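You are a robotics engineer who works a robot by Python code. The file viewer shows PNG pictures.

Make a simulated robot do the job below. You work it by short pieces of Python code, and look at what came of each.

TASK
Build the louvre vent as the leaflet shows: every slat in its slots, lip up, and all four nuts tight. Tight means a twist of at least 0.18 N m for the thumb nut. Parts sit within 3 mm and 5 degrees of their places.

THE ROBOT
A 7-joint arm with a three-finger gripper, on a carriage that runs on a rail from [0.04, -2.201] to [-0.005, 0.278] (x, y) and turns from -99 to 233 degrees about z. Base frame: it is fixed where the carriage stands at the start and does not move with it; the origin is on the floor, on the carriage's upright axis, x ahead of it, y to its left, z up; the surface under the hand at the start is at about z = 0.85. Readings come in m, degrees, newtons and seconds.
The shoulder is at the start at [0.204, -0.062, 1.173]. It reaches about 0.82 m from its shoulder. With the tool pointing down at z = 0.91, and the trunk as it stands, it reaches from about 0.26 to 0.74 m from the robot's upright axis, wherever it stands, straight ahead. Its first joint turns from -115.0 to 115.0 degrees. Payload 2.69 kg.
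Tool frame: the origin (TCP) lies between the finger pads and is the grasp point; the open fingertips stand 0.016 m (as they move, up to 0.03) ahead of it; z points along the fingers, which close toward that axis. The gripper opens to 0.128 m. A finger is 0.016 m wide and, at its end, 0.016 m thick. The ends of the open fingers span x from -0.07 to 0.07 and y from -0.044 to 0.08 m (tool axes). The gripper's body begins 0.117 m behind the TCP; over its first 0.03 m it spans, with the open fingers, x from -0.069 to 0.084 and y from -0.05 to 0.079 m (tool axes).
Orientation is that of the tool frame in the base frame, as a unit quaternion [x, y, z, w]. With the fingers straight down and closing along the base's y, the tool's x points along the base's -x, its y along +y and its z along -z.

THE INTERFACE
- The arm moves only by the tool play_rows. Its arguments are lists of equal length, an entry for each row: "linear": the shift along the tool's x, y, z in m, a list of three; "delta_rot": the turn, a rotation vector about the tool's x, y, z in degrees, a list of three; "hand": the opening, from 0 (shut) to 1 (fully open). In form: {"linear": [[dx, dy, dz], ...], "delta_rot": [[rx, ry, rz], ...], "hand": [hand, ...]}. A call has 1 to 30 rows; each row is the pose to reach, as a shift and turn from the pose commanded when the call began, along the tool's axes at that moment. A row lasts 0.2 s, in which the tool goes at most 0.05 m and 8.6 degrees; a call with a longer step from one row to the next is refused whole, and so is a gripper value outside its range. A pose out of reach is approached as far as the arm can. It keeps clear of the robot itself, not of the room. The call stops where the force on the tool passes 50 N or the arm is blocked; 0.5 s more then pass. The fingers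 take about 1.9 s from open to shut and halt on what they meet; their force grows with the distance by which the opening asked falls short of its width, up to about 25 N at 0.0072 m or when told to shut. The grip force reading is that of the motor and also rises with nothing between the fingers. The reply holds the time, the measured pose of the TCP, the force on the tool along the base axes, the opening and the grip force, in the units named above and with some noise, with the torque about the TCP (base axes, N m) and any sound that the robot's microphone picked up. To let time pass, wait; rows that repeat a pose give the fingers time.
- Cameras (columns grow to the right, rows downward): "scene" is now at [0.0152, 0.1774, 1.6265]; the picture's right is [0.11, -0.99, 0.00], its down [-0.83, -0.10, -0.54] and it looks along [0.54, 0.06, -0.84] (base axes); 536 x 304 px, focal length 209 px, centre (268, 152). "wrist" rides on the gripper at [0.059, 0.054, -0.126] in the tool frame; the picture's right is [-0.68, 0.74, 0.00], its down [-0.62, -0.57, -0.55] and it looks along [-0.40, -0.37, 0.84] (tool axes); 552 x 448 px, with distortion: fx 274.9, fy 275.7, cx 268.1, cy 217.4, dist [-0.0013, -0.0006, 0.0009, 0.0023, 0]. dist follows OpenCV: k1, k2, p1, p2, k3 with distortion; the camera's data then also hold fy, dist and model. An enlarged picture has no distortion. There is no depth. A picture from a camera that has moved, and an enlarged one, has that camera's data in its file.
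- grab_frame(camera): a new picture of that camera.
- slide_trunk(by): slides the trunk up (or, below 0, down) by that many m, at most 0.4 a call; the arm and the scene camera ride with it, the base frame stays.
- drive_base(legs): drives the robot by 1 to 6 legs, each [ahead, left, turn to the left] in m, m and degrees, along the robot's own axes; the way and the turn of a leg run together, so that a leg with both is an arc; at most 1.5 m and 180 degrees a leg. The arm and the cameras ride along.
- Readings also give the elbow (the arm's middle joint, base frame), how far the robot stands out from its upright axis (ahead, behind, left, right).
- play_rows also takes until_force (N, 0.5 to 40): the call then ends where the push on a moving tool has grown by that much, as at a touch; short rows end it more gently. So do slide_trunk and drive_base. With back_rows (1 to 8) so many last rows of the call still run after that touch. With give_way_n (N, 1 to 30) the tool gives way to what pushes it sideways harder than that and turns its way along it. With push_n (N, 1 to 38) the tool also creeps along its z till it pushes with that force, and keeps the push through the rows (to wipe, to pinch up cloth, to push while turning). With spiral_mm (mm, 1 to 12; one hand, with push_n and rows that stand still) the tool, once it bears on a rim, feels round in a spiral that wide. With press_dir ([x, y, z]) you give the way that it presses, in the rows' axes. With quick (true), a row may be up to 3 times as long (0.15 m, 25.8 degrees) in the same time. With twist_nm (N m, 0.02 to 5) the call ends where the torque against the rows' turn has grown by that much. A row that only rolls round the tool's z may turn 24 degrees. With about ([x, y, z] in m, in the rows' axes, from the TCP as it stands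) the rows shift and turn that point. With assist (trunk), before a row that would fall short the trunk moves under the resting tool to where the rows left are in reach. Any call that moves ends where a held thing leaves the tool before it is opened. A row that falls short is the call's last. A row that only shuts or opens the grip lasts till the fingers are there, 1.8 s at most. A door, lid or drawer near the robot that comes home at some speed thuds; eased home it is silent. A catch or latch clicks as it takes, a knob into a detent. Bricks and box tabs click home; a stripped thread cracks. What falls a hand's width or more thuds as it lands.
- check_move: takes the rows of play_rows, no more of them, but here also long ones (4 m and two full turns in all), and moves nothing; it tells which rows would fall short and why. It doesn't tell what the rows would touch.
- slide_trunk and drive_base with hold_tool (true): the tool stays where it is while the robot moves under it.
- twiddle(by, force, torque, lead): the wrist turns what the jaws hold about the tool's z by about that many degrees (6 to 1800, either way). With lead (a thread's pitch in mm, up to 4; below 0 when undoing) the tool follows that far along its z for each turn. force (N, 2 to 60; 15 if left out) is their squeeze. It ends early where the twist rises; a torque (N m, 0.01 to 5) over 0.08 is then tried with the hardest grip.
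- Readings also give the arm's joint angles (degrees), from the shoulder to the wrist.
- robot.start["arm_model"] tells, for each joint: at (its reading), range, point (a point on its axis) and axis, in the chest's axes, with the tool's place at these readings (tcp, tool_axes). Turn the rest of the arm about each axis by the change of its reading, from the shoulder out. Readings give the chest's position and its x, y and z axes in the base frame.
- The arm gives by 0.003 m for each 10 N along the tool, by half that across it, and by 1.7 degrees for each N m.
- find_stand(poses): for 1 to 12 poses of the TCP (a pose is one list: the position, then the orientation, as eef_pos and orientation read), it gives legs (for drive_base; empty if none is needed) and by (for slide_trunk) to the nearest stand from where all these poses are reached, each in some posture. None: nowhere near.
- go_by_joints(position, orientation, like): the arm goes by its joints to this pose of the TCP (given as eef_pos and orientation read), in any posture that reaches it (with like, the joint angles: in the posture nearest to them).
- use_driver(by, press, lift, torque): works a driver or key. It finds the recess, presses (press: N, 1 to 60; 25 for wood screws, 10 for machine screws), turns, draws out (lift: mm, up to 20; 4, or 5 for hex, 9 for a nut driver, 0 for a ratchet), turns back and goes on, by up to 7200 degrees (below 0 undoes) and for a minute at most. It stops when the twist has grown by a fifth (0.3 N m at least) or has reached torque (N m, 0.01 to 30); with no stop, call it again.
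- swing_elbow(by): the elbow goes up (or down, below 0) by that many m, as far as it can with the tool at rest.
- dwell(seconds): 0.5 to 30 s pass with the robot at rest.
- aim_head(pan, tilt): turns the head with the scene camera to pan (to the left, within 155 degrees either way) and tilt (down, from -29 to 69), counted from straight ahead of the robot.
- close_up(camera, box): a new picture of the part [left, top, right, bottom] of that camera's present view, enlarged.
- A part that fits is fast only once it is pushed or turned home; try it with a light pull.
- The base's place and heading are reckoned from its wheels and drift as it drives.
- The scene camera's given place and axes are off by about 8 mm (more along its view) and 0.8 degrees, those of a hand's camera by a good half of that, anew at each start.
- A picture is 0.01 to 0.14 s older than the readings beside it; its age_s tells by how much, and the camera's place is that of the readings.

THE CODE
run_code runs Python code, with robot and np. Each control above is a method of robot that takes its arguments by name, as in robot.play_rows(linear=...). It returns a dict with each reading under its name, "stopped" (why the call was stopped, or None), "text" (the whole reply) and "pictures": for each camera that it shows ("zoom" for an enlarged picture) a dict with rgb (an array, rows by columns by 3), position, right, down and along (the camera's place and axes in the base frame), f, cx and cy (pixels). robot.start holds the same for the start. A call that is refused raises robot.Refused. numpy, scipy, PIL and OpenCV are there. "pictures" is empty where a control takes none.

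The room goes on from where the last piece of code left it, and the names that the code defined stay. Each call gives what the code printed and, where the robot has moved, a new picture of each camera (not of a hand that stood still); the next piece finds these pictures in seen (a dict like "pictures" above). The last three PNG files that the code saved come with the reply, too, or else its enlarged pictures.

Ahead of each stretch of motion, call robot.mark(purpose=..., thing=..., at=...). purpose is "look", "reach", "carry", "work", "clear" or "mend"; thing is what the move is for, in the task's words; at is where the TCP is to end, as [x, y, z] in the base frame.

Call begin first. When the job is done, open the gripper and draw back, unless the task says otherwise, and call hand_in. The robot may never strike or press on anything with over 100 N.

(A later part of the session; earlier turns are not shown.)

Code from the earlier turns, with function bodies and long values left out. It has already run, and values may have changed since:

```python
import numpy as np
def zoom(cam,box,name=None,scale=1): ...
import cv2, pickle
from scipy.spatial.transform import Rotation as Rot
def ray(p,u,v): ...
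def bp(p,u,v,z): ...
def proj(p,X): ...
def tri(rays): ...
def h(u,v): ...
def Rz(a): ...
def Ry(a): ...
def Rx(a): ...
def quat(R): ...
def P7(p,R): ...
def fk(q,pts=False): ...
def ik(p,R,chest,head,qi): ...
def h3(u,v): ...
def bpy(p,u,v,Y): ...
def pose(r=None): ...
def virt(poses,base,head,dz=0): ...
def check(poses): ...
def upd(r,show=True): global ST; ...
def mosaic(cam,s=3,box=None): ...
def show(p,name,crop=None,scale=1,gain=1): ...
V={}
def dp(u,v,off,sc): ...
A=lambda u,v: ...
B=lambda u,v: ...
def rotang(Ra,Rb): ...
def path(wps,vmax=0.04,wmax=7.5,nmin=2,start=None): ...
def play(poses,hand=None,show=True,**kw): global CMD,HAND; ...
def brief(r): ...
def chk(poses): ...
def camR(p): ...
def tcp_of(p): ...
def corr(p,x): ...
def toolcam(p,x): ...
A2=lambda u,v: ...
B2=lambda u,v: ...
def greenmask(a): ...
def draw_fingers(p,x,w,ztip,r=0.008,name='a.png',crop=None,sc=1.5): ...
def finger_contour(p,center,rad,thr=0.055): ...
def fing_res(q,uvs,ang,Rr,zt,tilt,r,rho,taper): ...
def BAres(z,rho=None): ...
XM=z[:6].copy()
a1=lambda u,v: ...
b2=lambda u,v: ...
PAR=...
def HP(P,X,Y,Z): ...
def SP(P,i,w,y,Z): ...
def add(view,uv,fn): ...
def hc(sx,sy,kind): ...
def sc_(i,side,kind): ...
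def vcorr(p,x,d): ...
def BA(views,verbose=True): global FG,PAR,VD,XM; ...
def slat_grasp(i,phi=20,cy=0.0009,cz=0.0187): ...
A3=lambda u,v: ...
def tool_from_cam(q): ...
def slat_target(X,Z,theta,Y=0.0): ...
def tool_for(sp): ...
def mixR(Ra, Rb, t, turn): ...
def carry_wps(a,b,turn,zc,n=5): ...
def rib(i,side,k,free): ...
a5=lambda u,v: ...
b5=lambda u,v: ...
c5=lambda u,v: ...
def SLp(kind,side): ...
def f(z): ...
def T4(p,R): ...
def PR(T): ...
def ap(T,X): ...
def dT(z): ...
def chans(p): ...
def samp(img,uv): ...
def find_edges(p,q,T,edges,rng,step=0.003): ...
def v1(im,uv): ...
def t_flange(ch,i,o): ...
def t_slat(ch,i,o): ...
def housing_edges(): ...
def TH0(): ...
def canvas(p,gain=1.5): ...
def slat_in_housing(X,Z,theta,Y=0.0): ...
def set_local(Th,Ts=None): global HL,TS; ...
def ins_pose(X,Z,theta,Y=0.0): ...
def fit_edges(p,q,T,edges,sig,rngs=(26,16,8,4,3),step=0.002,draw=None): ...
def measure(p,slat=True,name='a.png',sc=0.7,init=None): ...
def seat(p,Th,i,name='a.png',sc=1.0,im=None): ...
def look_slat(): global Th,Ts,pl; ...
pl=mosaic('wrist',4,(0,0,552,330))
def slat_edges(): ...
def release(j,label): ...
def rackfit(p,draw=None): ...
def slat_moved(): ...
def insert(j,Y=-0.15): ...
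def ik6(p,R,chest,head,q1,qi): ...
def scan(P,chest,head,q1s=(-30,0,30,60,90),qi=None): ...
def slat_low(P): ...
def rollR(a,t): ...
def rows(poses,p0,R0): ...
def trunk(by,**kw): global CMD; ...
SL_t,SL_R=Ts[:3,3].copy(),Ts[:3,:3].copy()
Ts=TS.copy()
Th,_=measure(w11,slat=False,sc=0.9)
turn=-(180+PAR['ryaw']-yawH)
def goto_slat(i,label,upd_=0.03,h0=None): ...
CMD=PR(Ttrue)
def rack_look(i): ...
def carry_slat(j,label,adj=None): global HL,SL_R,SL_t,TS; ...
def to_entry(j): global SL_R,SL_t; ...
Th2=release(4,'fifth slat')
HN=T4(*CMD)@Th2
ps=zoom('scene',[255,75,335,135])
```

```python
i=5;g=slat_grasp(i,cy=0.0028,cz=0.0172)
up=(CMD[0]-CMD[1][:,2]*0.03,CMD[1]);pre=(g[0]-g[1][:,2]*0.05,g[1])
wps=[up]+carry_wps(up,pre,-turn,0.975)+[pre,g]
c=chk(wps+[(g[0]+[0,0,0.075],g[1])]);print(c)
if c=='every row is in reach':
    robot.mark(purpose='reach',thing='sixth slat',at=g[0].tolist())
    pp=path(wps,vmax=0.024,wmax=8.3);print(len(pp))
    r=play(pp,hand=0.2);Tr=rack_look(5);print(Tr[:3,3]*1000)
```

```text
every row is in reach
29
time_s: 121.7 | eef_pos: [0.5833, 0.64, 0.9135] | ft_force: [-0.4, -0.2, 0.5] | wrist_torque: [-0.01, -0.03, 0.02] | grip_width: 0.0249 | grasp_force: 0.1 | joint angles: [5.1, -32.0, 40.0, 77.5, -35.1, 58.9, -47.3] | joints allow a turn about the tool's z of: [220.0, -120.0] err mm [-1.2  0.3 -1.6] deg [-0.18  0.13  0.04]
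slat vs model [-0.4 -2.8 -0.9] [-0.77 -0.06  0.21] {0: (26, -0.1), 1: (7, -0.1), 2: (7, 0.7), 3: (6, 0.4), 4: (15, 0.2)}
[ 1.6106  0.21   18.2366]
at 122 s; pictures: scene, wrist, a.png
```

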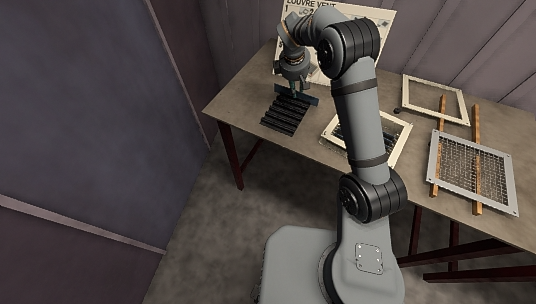

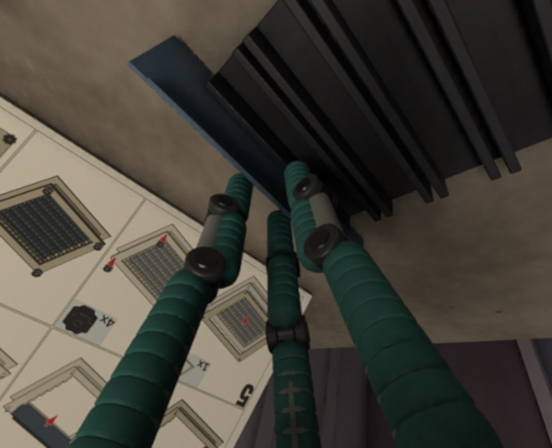

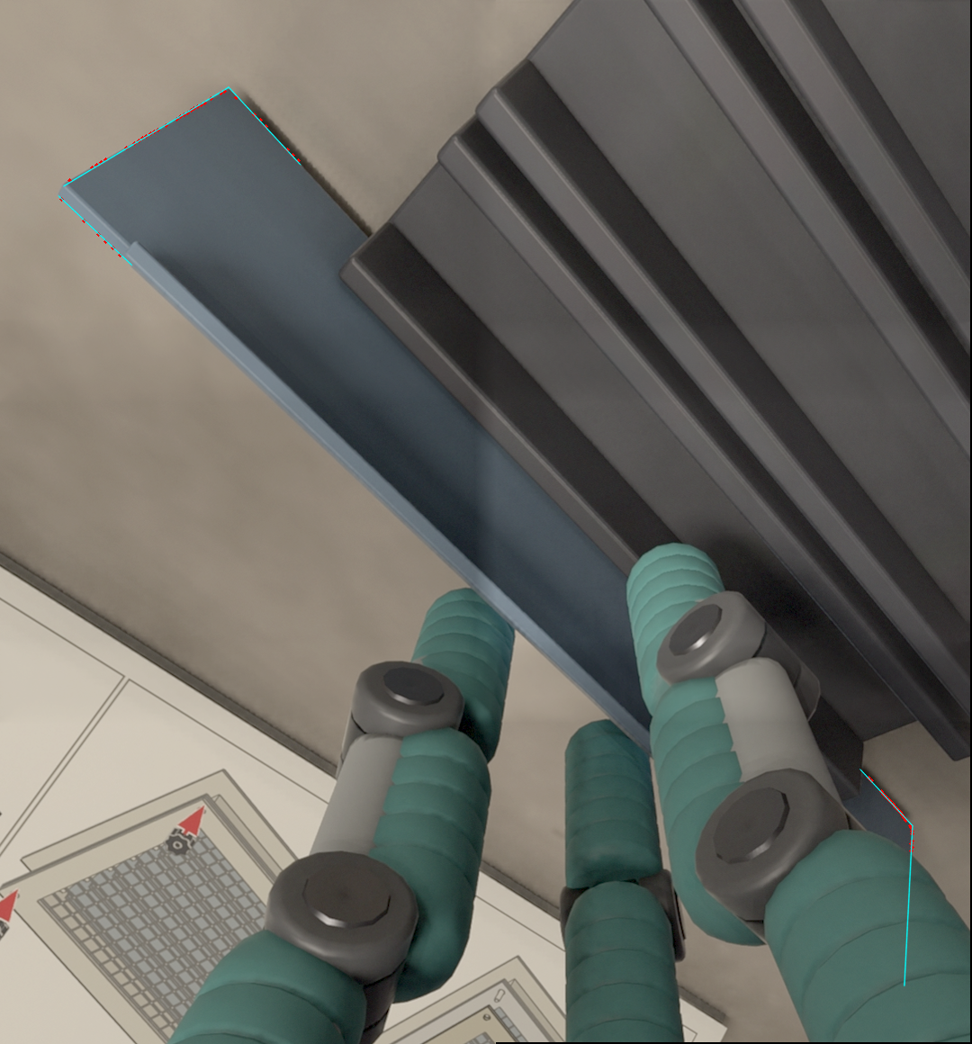

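```python
carry_slat(5,'sixth slat');
```

```text
time_s: 122.4 | eef_pos: [0.5834, 0.6402, 0.9141] | ft_force: [-2.0, 0.2, -0.9] | mean force: [-0.78, -0.12, -0.11] | wrist_torque: [0.02, 0.09, -0.03] | grip_width: 0.0128 | grasp_force: 24.8 | joint angles: [5.0, -31.9, 40.1, 77.5, -34.9, 59.0, -47.5] | joints allow a turn about the tool's z of: [220.0, -120.0] err mm [-1.1  0.5 -1. ] deg [-0.02  0.13  0.06]
in hand [ 2.38  1.36 17.32] [ 2.22 -0.29  0.11] {0: (28, 0.0), 1: (23, -0.1), 2: (6, 0.8), 3: (10, 0.1), 4: (14, 0.1)}
every row is in reach
28 [0.863 0.887 0.922 0.934 0.938 0.94  0.94  0.94  0.94  0.94  0.94  0.94  0.94  0.94  0.94  0.94  0.94  0.94  0.94  0.94  0.94  0.94  0.94  0.94
 0.938 0.933 0.919 0.912] max x 0.6619083198252622
time_s: 128.4 | eef_pos: [0.5307, 0.3315, 0.9617] | ft_force: [-0.4, 0.0, -0.5] | wrist_torque: [0.0, 0.0, 0.02] | grip_width: 0.0128 | grasp_force: 24.9 | joint angles: [13.5, -6.0, -2.3, 133.1, -25.5, 33.4, 116.8] | joints allow a turn about the tool's z of: [90.0, -310.0] err mm [1.  0.  0.8] deg [-0.15  0.18 -0.12]
housing shift [-0.23  0.59  0.72] [ 0.1  -0.02 -0.01] {0: (69, 0.0), 1: (48, 0.6), 2: (52, 0.5), 3: (51, 0.5), 4: (47, 0.2), 5: (38, 0.6), 6: (28, 1.1), 7: (19, 0.3)}
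slat shift [-0.51  0.32 -0.54] [0.32 0.48 0.11] {0: (18, 0.0), 1: (14, -0.0), 2: (6, 0.3), 3: (7, -0.0), 4: (6, -0.1)}
bottom corners in housing [[37.1, 97.7, 18.6], [37.4, -98.9, 17.5]] lean 38.6
at 128 s; pictures: scene, wrist, a.png
```

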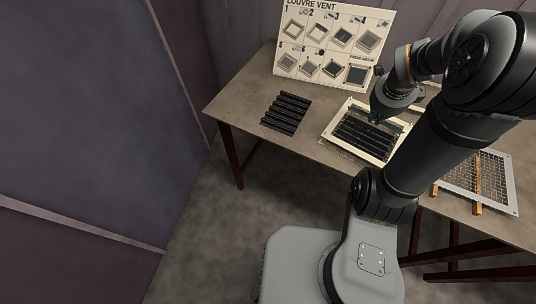

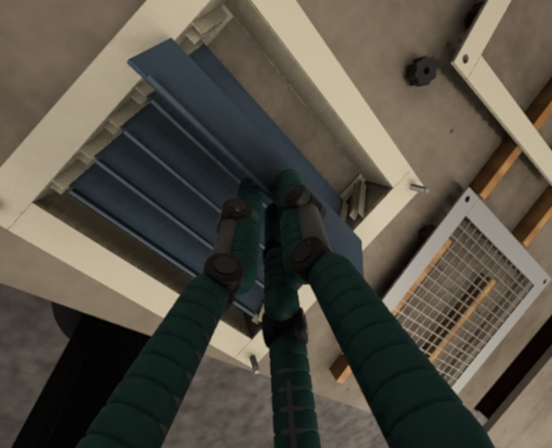

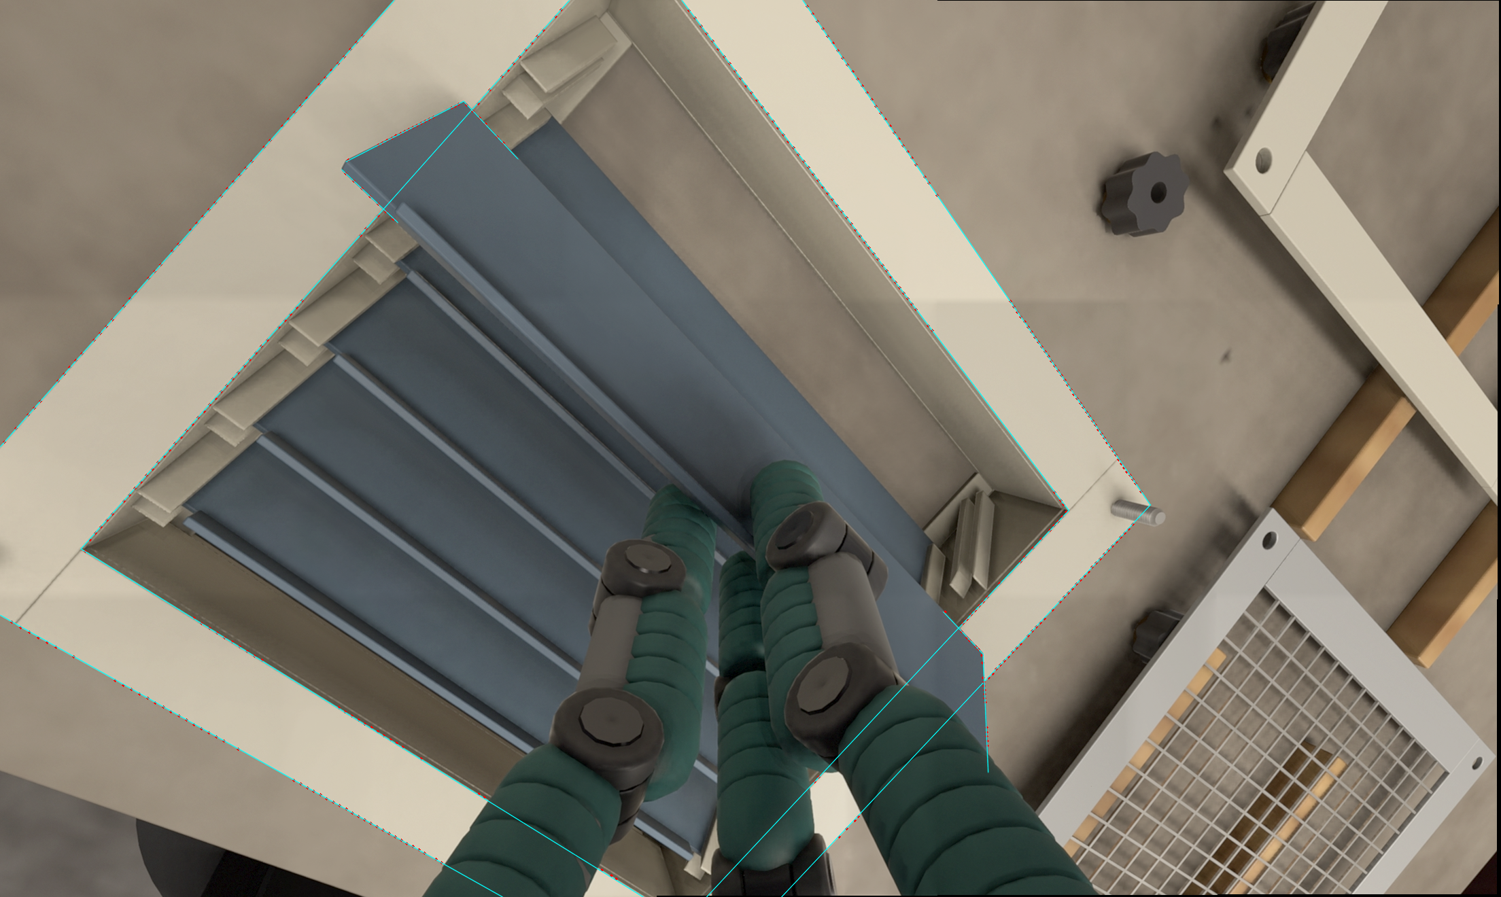

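```python
V['w13']=pl
to_entry(5)
```

```text
time_s: 129.9 | eef_pos: [0.5398, 0.3316, 0.9466] | ft_force: [-0.4, -1.0, -1.1] | wrist_torque: [0.0, 0.03, 0.02] | grip_width: 0.0128 | grasp_force: 25.0 | joint angles: [12.4, -4.0, 1.2, 133.9, -27.1, 28.0, 120.5] | joints allow a turn about the tool's z of: [90.0, -310.0] err mm [-0.9  0.6  0.7] deg [-0.01 -0.17  0.08]
housing shift [-1.09  0.07 -0.07] [ 0.08 -0.02 -0.06] {0: (72, 0.1), 1: (48, 0.6), 2: (80, 0.5), 3: (49, 0.5), 4: (31, 0.5), 5: (40, 0.5), 6: (27, 1.3), 7: (18, 0.3)}
slat shift [ 0.16 -0.23  0.54] [-0.06 -0.03 -0.1 ] {0: (20, -0.1), 1: (19, -0.1), 2: (6, 0.2), 3: (5, 0.2), 4: (6, 0.4)}
bottom corners in housing [[48.3, 99.3, 3.1], [48.9, -97.3, 2.9]] lean 39.3
at 130 s; pictures: scene, wrist, a.png
```

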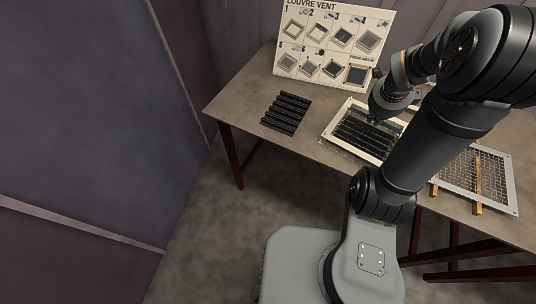

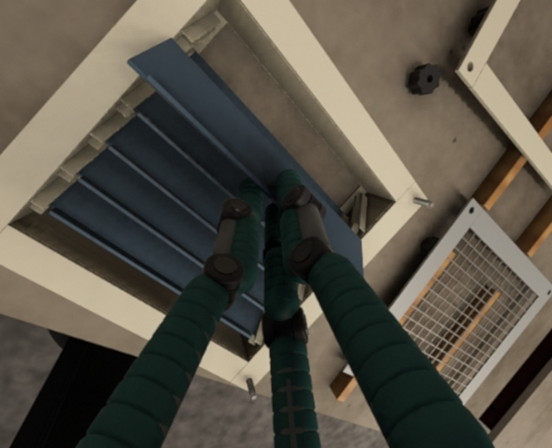

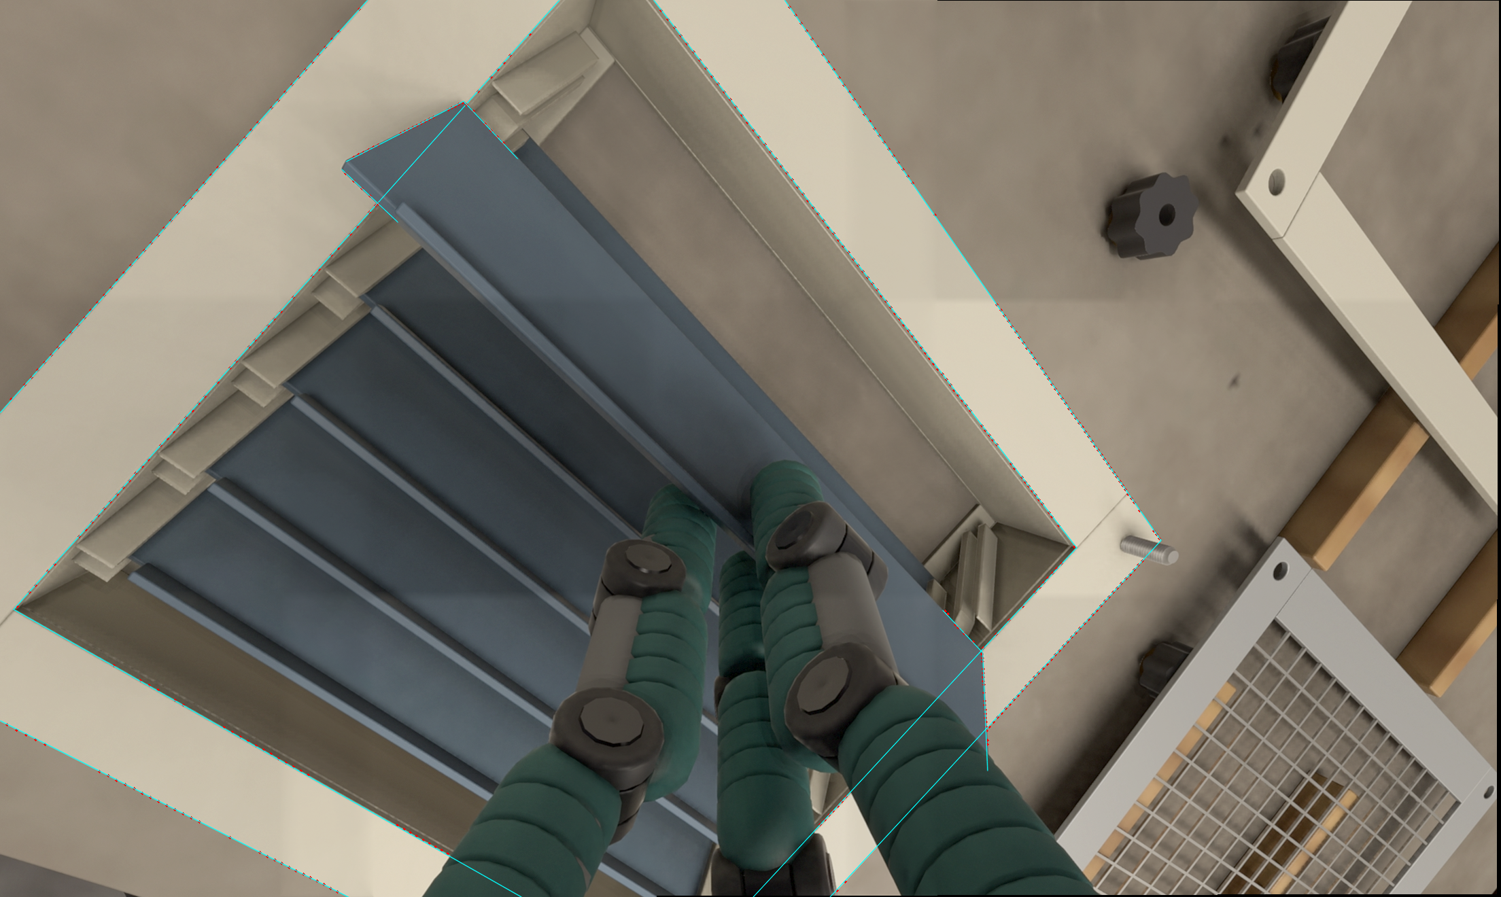

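```python
set_local(Th,Ts);X=5*26.8
r=play(path([ins_pose(X-84.4,1.7,39,-0.15)],vmax=0.002,wmax=1))
look_slat();
```

```text
time_s: 130.8 | eef_pos: [0.5409, 0.33, 0.9448] | ft_force: [-0.1, -0.9, -1.0] | wrist_torque: [-0.01, -0.04, 0.01] | grip_width: 0.0128 | grasp_force: 25.0 | joint angles: [13.2, -4.5, 1.6, 133.4, -26.1, 28.4, 119.3] | joints allow a turn about the tool's z of: [90.0, -310.0] err mm [-0.9  0.2  0. ] deg [ 0.16 -0.2   0.35]
housing shift [-2.63  1.61 -0.13] [0.17 0.   0.05] {0: (60, 0.0), 1: (46, 0.6), 2: (82, 0.6), 3: (51, 0.6), 4: (29, 0.4), 5: (36, 0.4), 6: (25, 1.3), 7: (15, 0.0)}
slat shift [ 0.2  -0.29  0.73] [-0.13 -0.01 -0.14] {0: (20, -0.0), 1: (16, -0.0), 2: (7, 0.1), 3: (4, 0.3), 4: (5, 0.2)}
bottom corners in housing [[48.8, 98.0, 1.8], [49.4, -98.7, 1.1]] lean 38.9
at 131 s; pictures: scene, wrist, a.png
```

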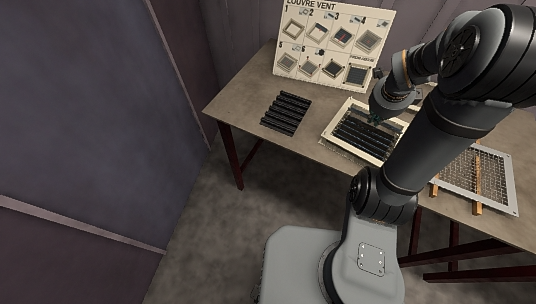

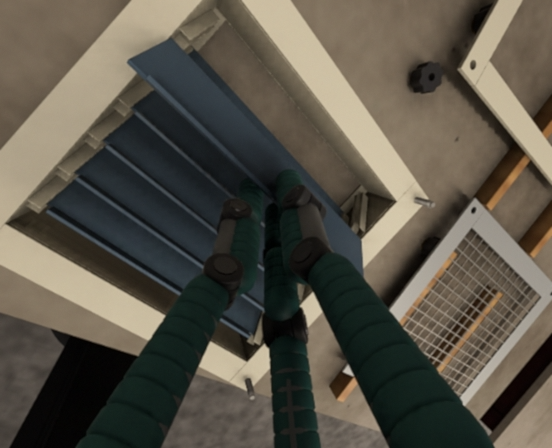

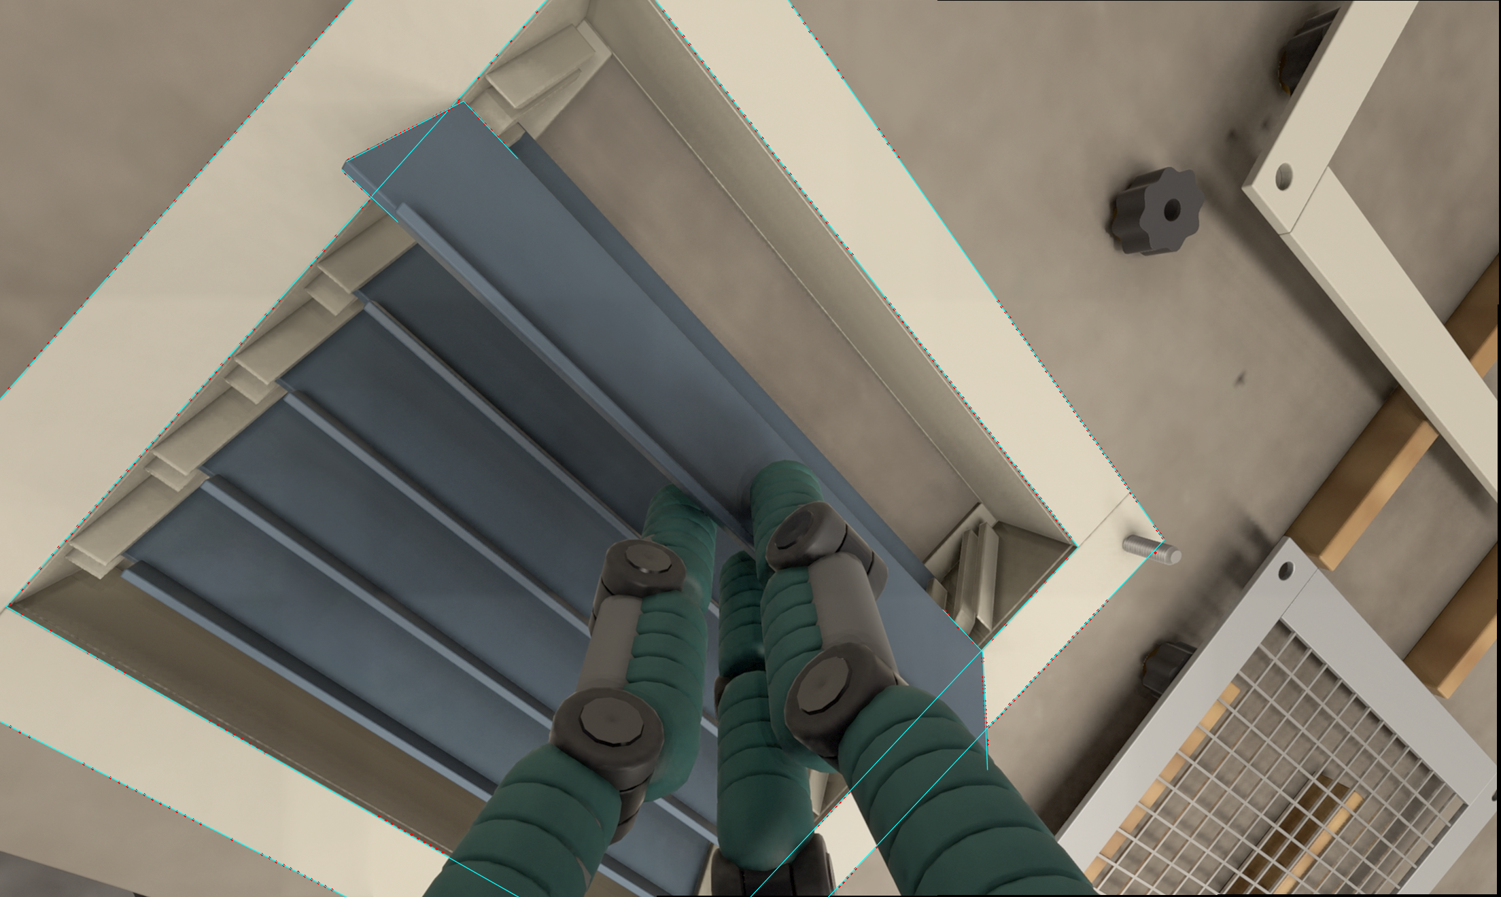

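```python
r=insert(5,-0.25)
```

```text
time_s: 132.2 | eef_pos: [0.5469, 0.3303, 0.9382] | ft_force: [0.0, 0.5, 0.4] | wrist_torque: [0.01, -0.01, -0.03] | grip_width: 0.0128 | grasp_force: 24.7 | joint angles: [12.4, -3.4, 3.2, 133.0, -27.3, 27.1, 121.1] | joints allow a turn about the tool's z of: [90.0, -310.0] err mm [ 0.5  0.8 -1.3] deg [ 0.13 -0.12  0.07]
roll in hand 0.1 {0: (30, -0.1), 1: (6, 0.5)}
time_s: 133.7 | eef_pos: [0.5557, 0.3278, 0.9276] | ft_force: [0.1, -0.6, -1.2] | wrist_torque: [-0.02, 0.05, 0.02] | grip_width: 0.0128 | grasp_force: 25.0 | joint angles: [12.2, -2.0, 6.7, 132.4, -28.1, 23.7, 122.9] | joints allow a turn about the tool's z of: [90.0, -310.0] err mm [-1.3 -0.2  1.1] deg [ 0.12 -0.1   0.16]
at 134 s; pictures: scene, wrist, a.png
```

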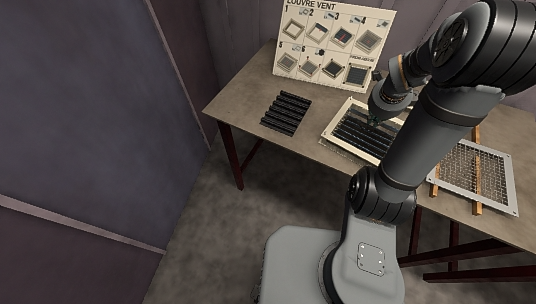

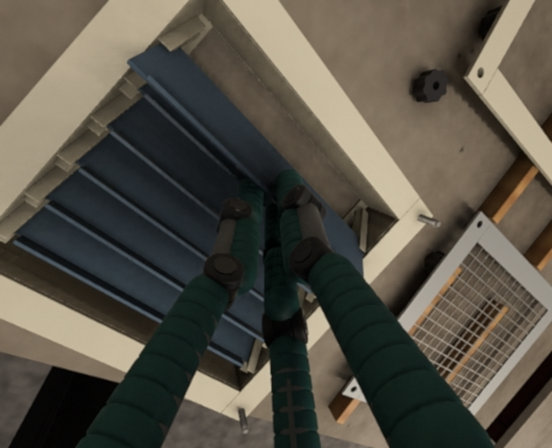

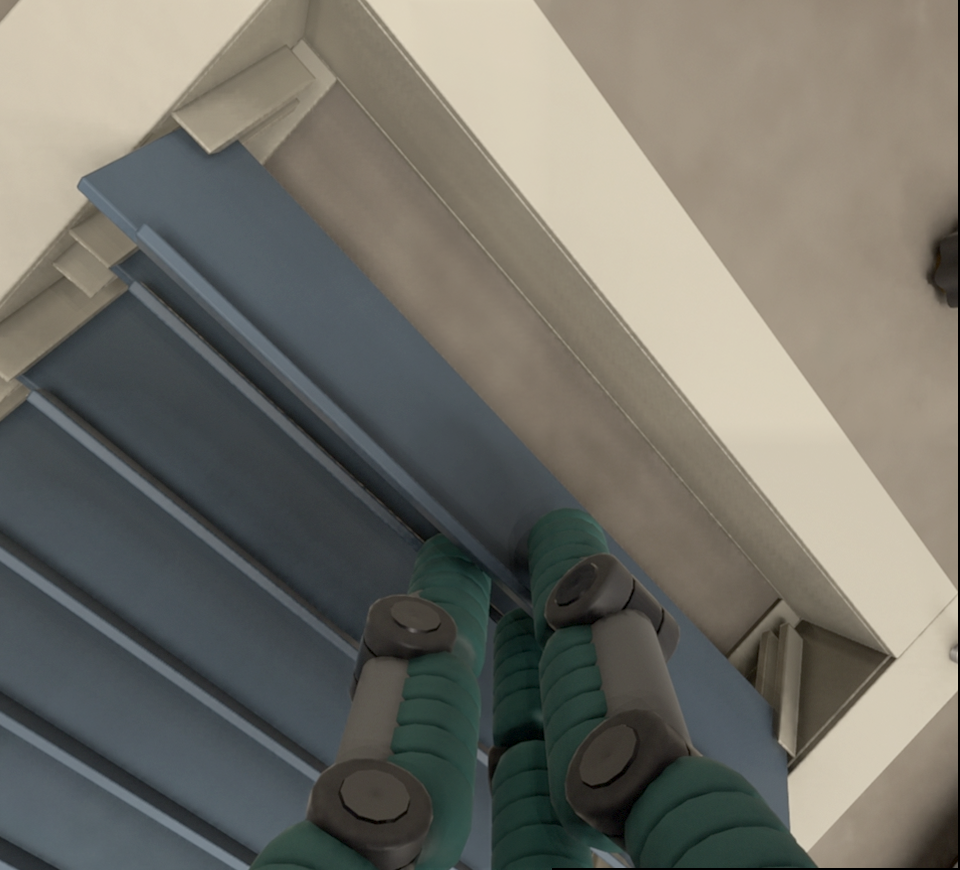

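```python
Th2=release(5,'sixth slat')
HN=T4(*CMD)@Th2;print(HN[:3,3],Rot.from_matrix(HN[:3,:3]).as_rotvec(degrees=True))
V['w14']=mosaic('wrist',4,(0,0,552,448));w14=V['w14'];Th14,_=measure(w14,slat=False,name=None)
im=canvas(w14,1.8);q=toolcam(w14,XM)
for i in range(6):
    Tn=Th14@slat_in_housing(-0.0858+0.0425+i*PAR['pitch']-0.0005,-0.0425,47)
    for k in ('l1','l2'): cv2.polylines(im,[(proj(q,ap(Tn,[SLp(k,1),SLp(k,-1)]))*16).astype(np.int32)],False,(255,255,0),1,cv2.LINE_AA,4)
show(im,'b.png',None,0.7)
```

```text
time_s: 134.3 | eef_pos: [0.5563, 0.3275, 0.9274] | ft_force: [0.0, -0.6, -0.3] | mean force: [-0.19, 0.26, -0.85] | wrist_torque: [0.02, -0.03, -0.02] | grip_width: 0.0257 | grasp_force: 0.2 | joint angles: [12.2, -2.1, 6.9, 132.2, -28.1, 23.8, 122.9] | joints allow a turn about the tool's z of: [90.0, -310.0] err mm [-0.7 -0.5  0.9] deg [ 0.12 -0.1   0.16]
housing shift [-0.8   1.6  -0.13] [ 0.15 -0.15  0.05] {0: (84, 0.3), 1: (19, 0.5), 2: (49, 0.3), 3: (38, 0.6), 5: (18, 0.4), 6: (3, 0.3), 7: (8, 0.7)}
slat 5 depth vs home mm -0.13 roll -0.06 {0: (87, 0.0)}
[0.5285 0.334  0.8943] [-0.073   0.0069 -7.7393]
housing shift [-0.75  1.53 -0.07] [ 0.13 -0.1   0.08] {0: (73, -0.1), 1: (29, 1.0), 2: (61, 0.6), 3: (26, 0.7), 4: (31, 0.2), 5: (65, 0.7), 6: (36, 1.6), 7: (34, -0.1)}
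at 134 s; pictures: scene, wrist, a.png, b.png
```

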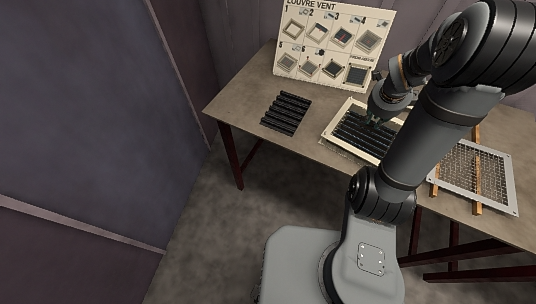

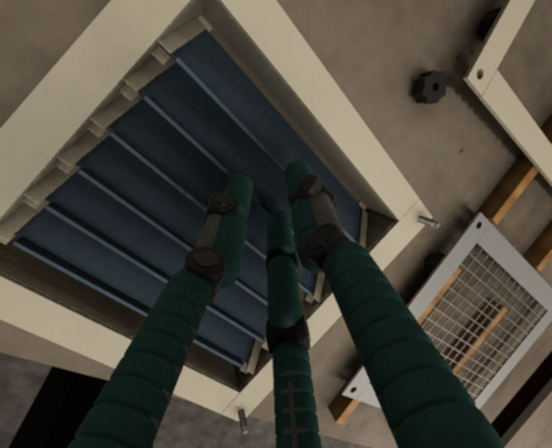

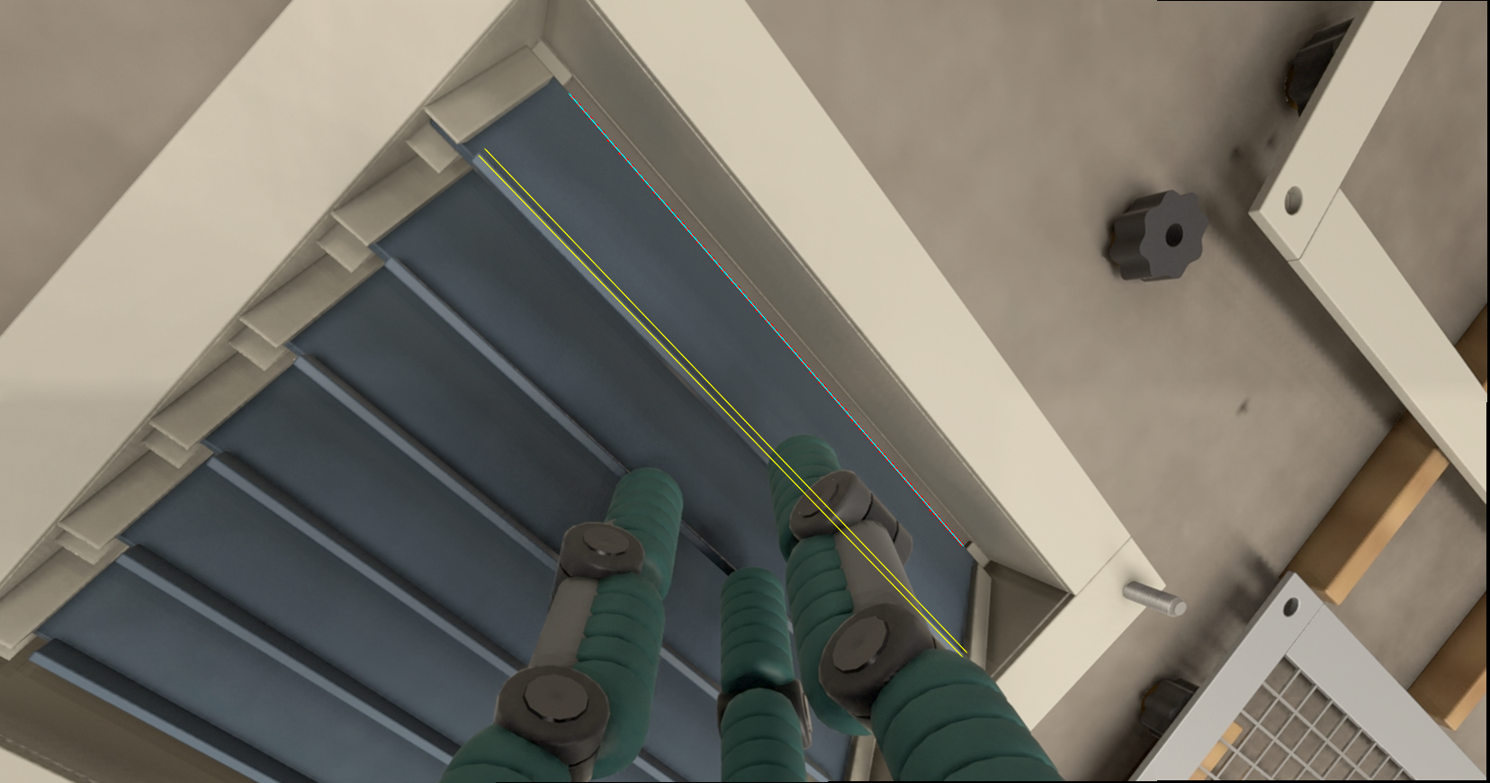

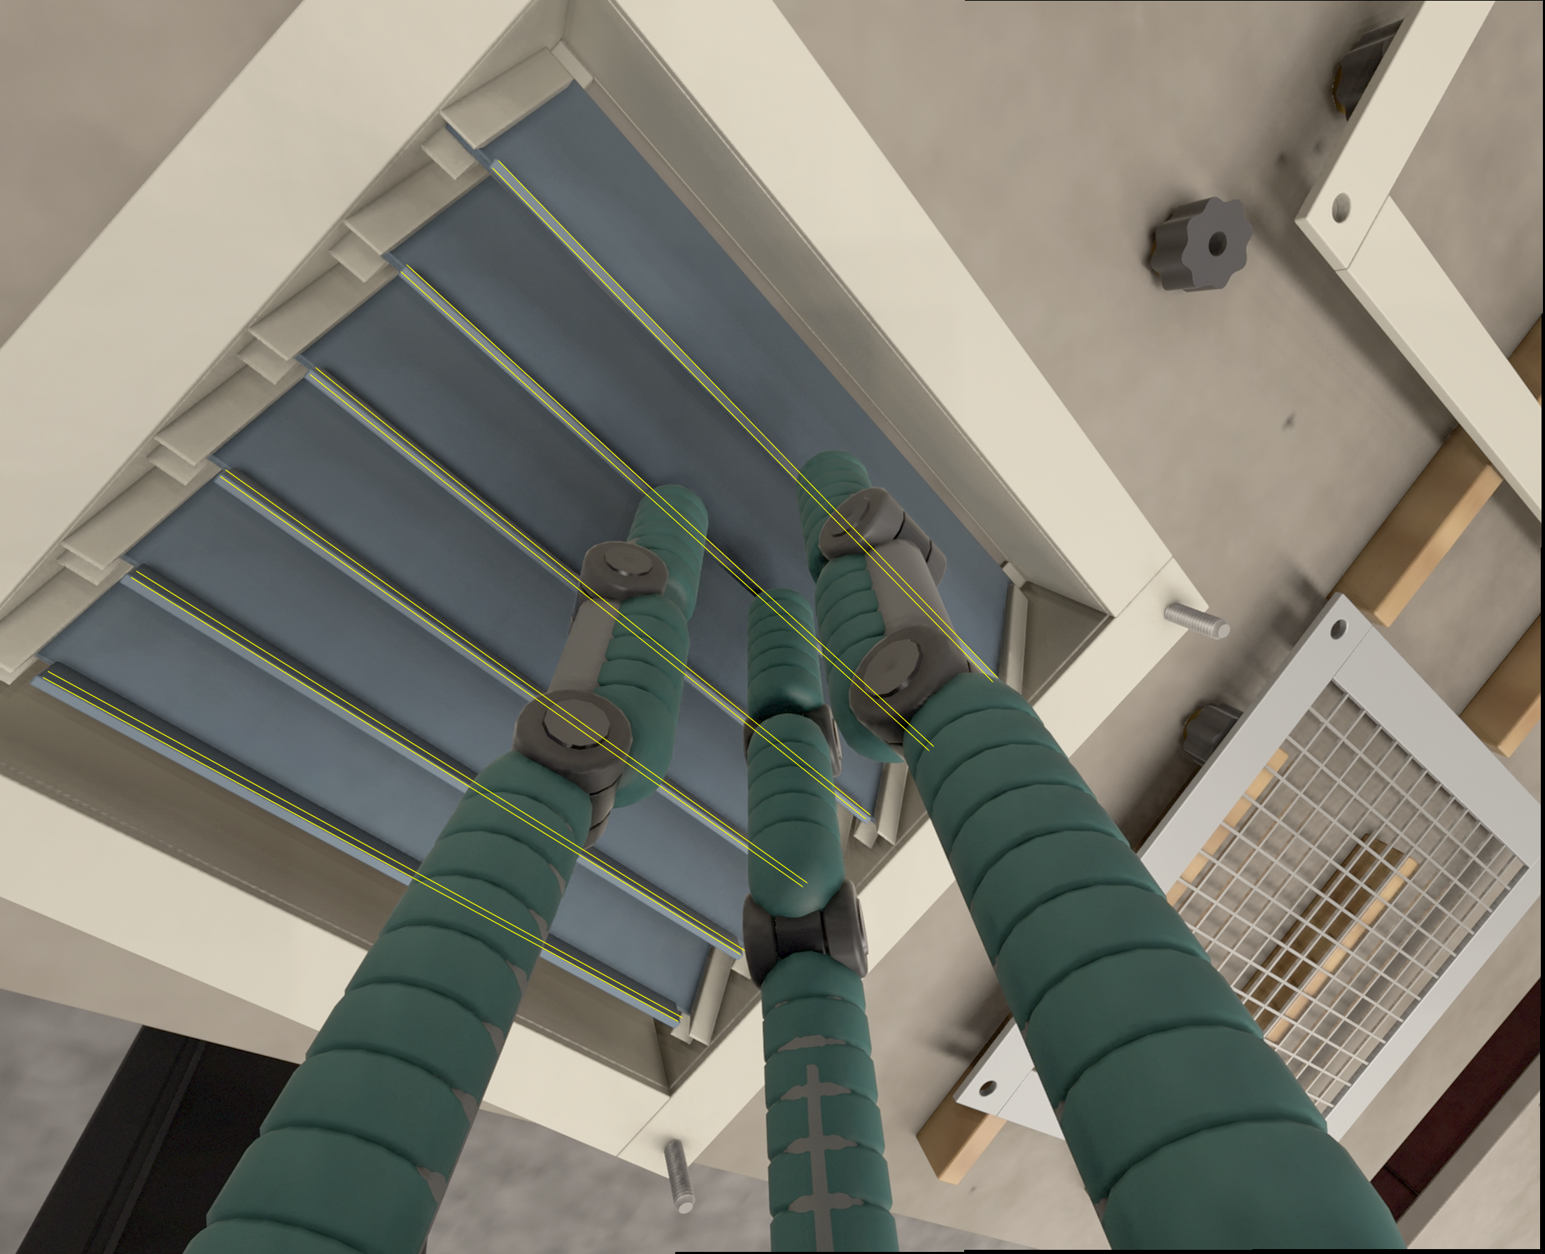

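```python
p1=zoom('wrist',[410,185,502,260]);show(p1,'a.png',None,2.5,1.5)
p2=zoom('wrist',[315,360,407,435]);show(p2,'b.png',None,2.5,1.5)
p3=zoom('scene',[405,135,525,225]);show(p3,'c.png',None,2.5,1.2)
```

```text
at 134 s; pictures: a.png, b.png, c.png
```

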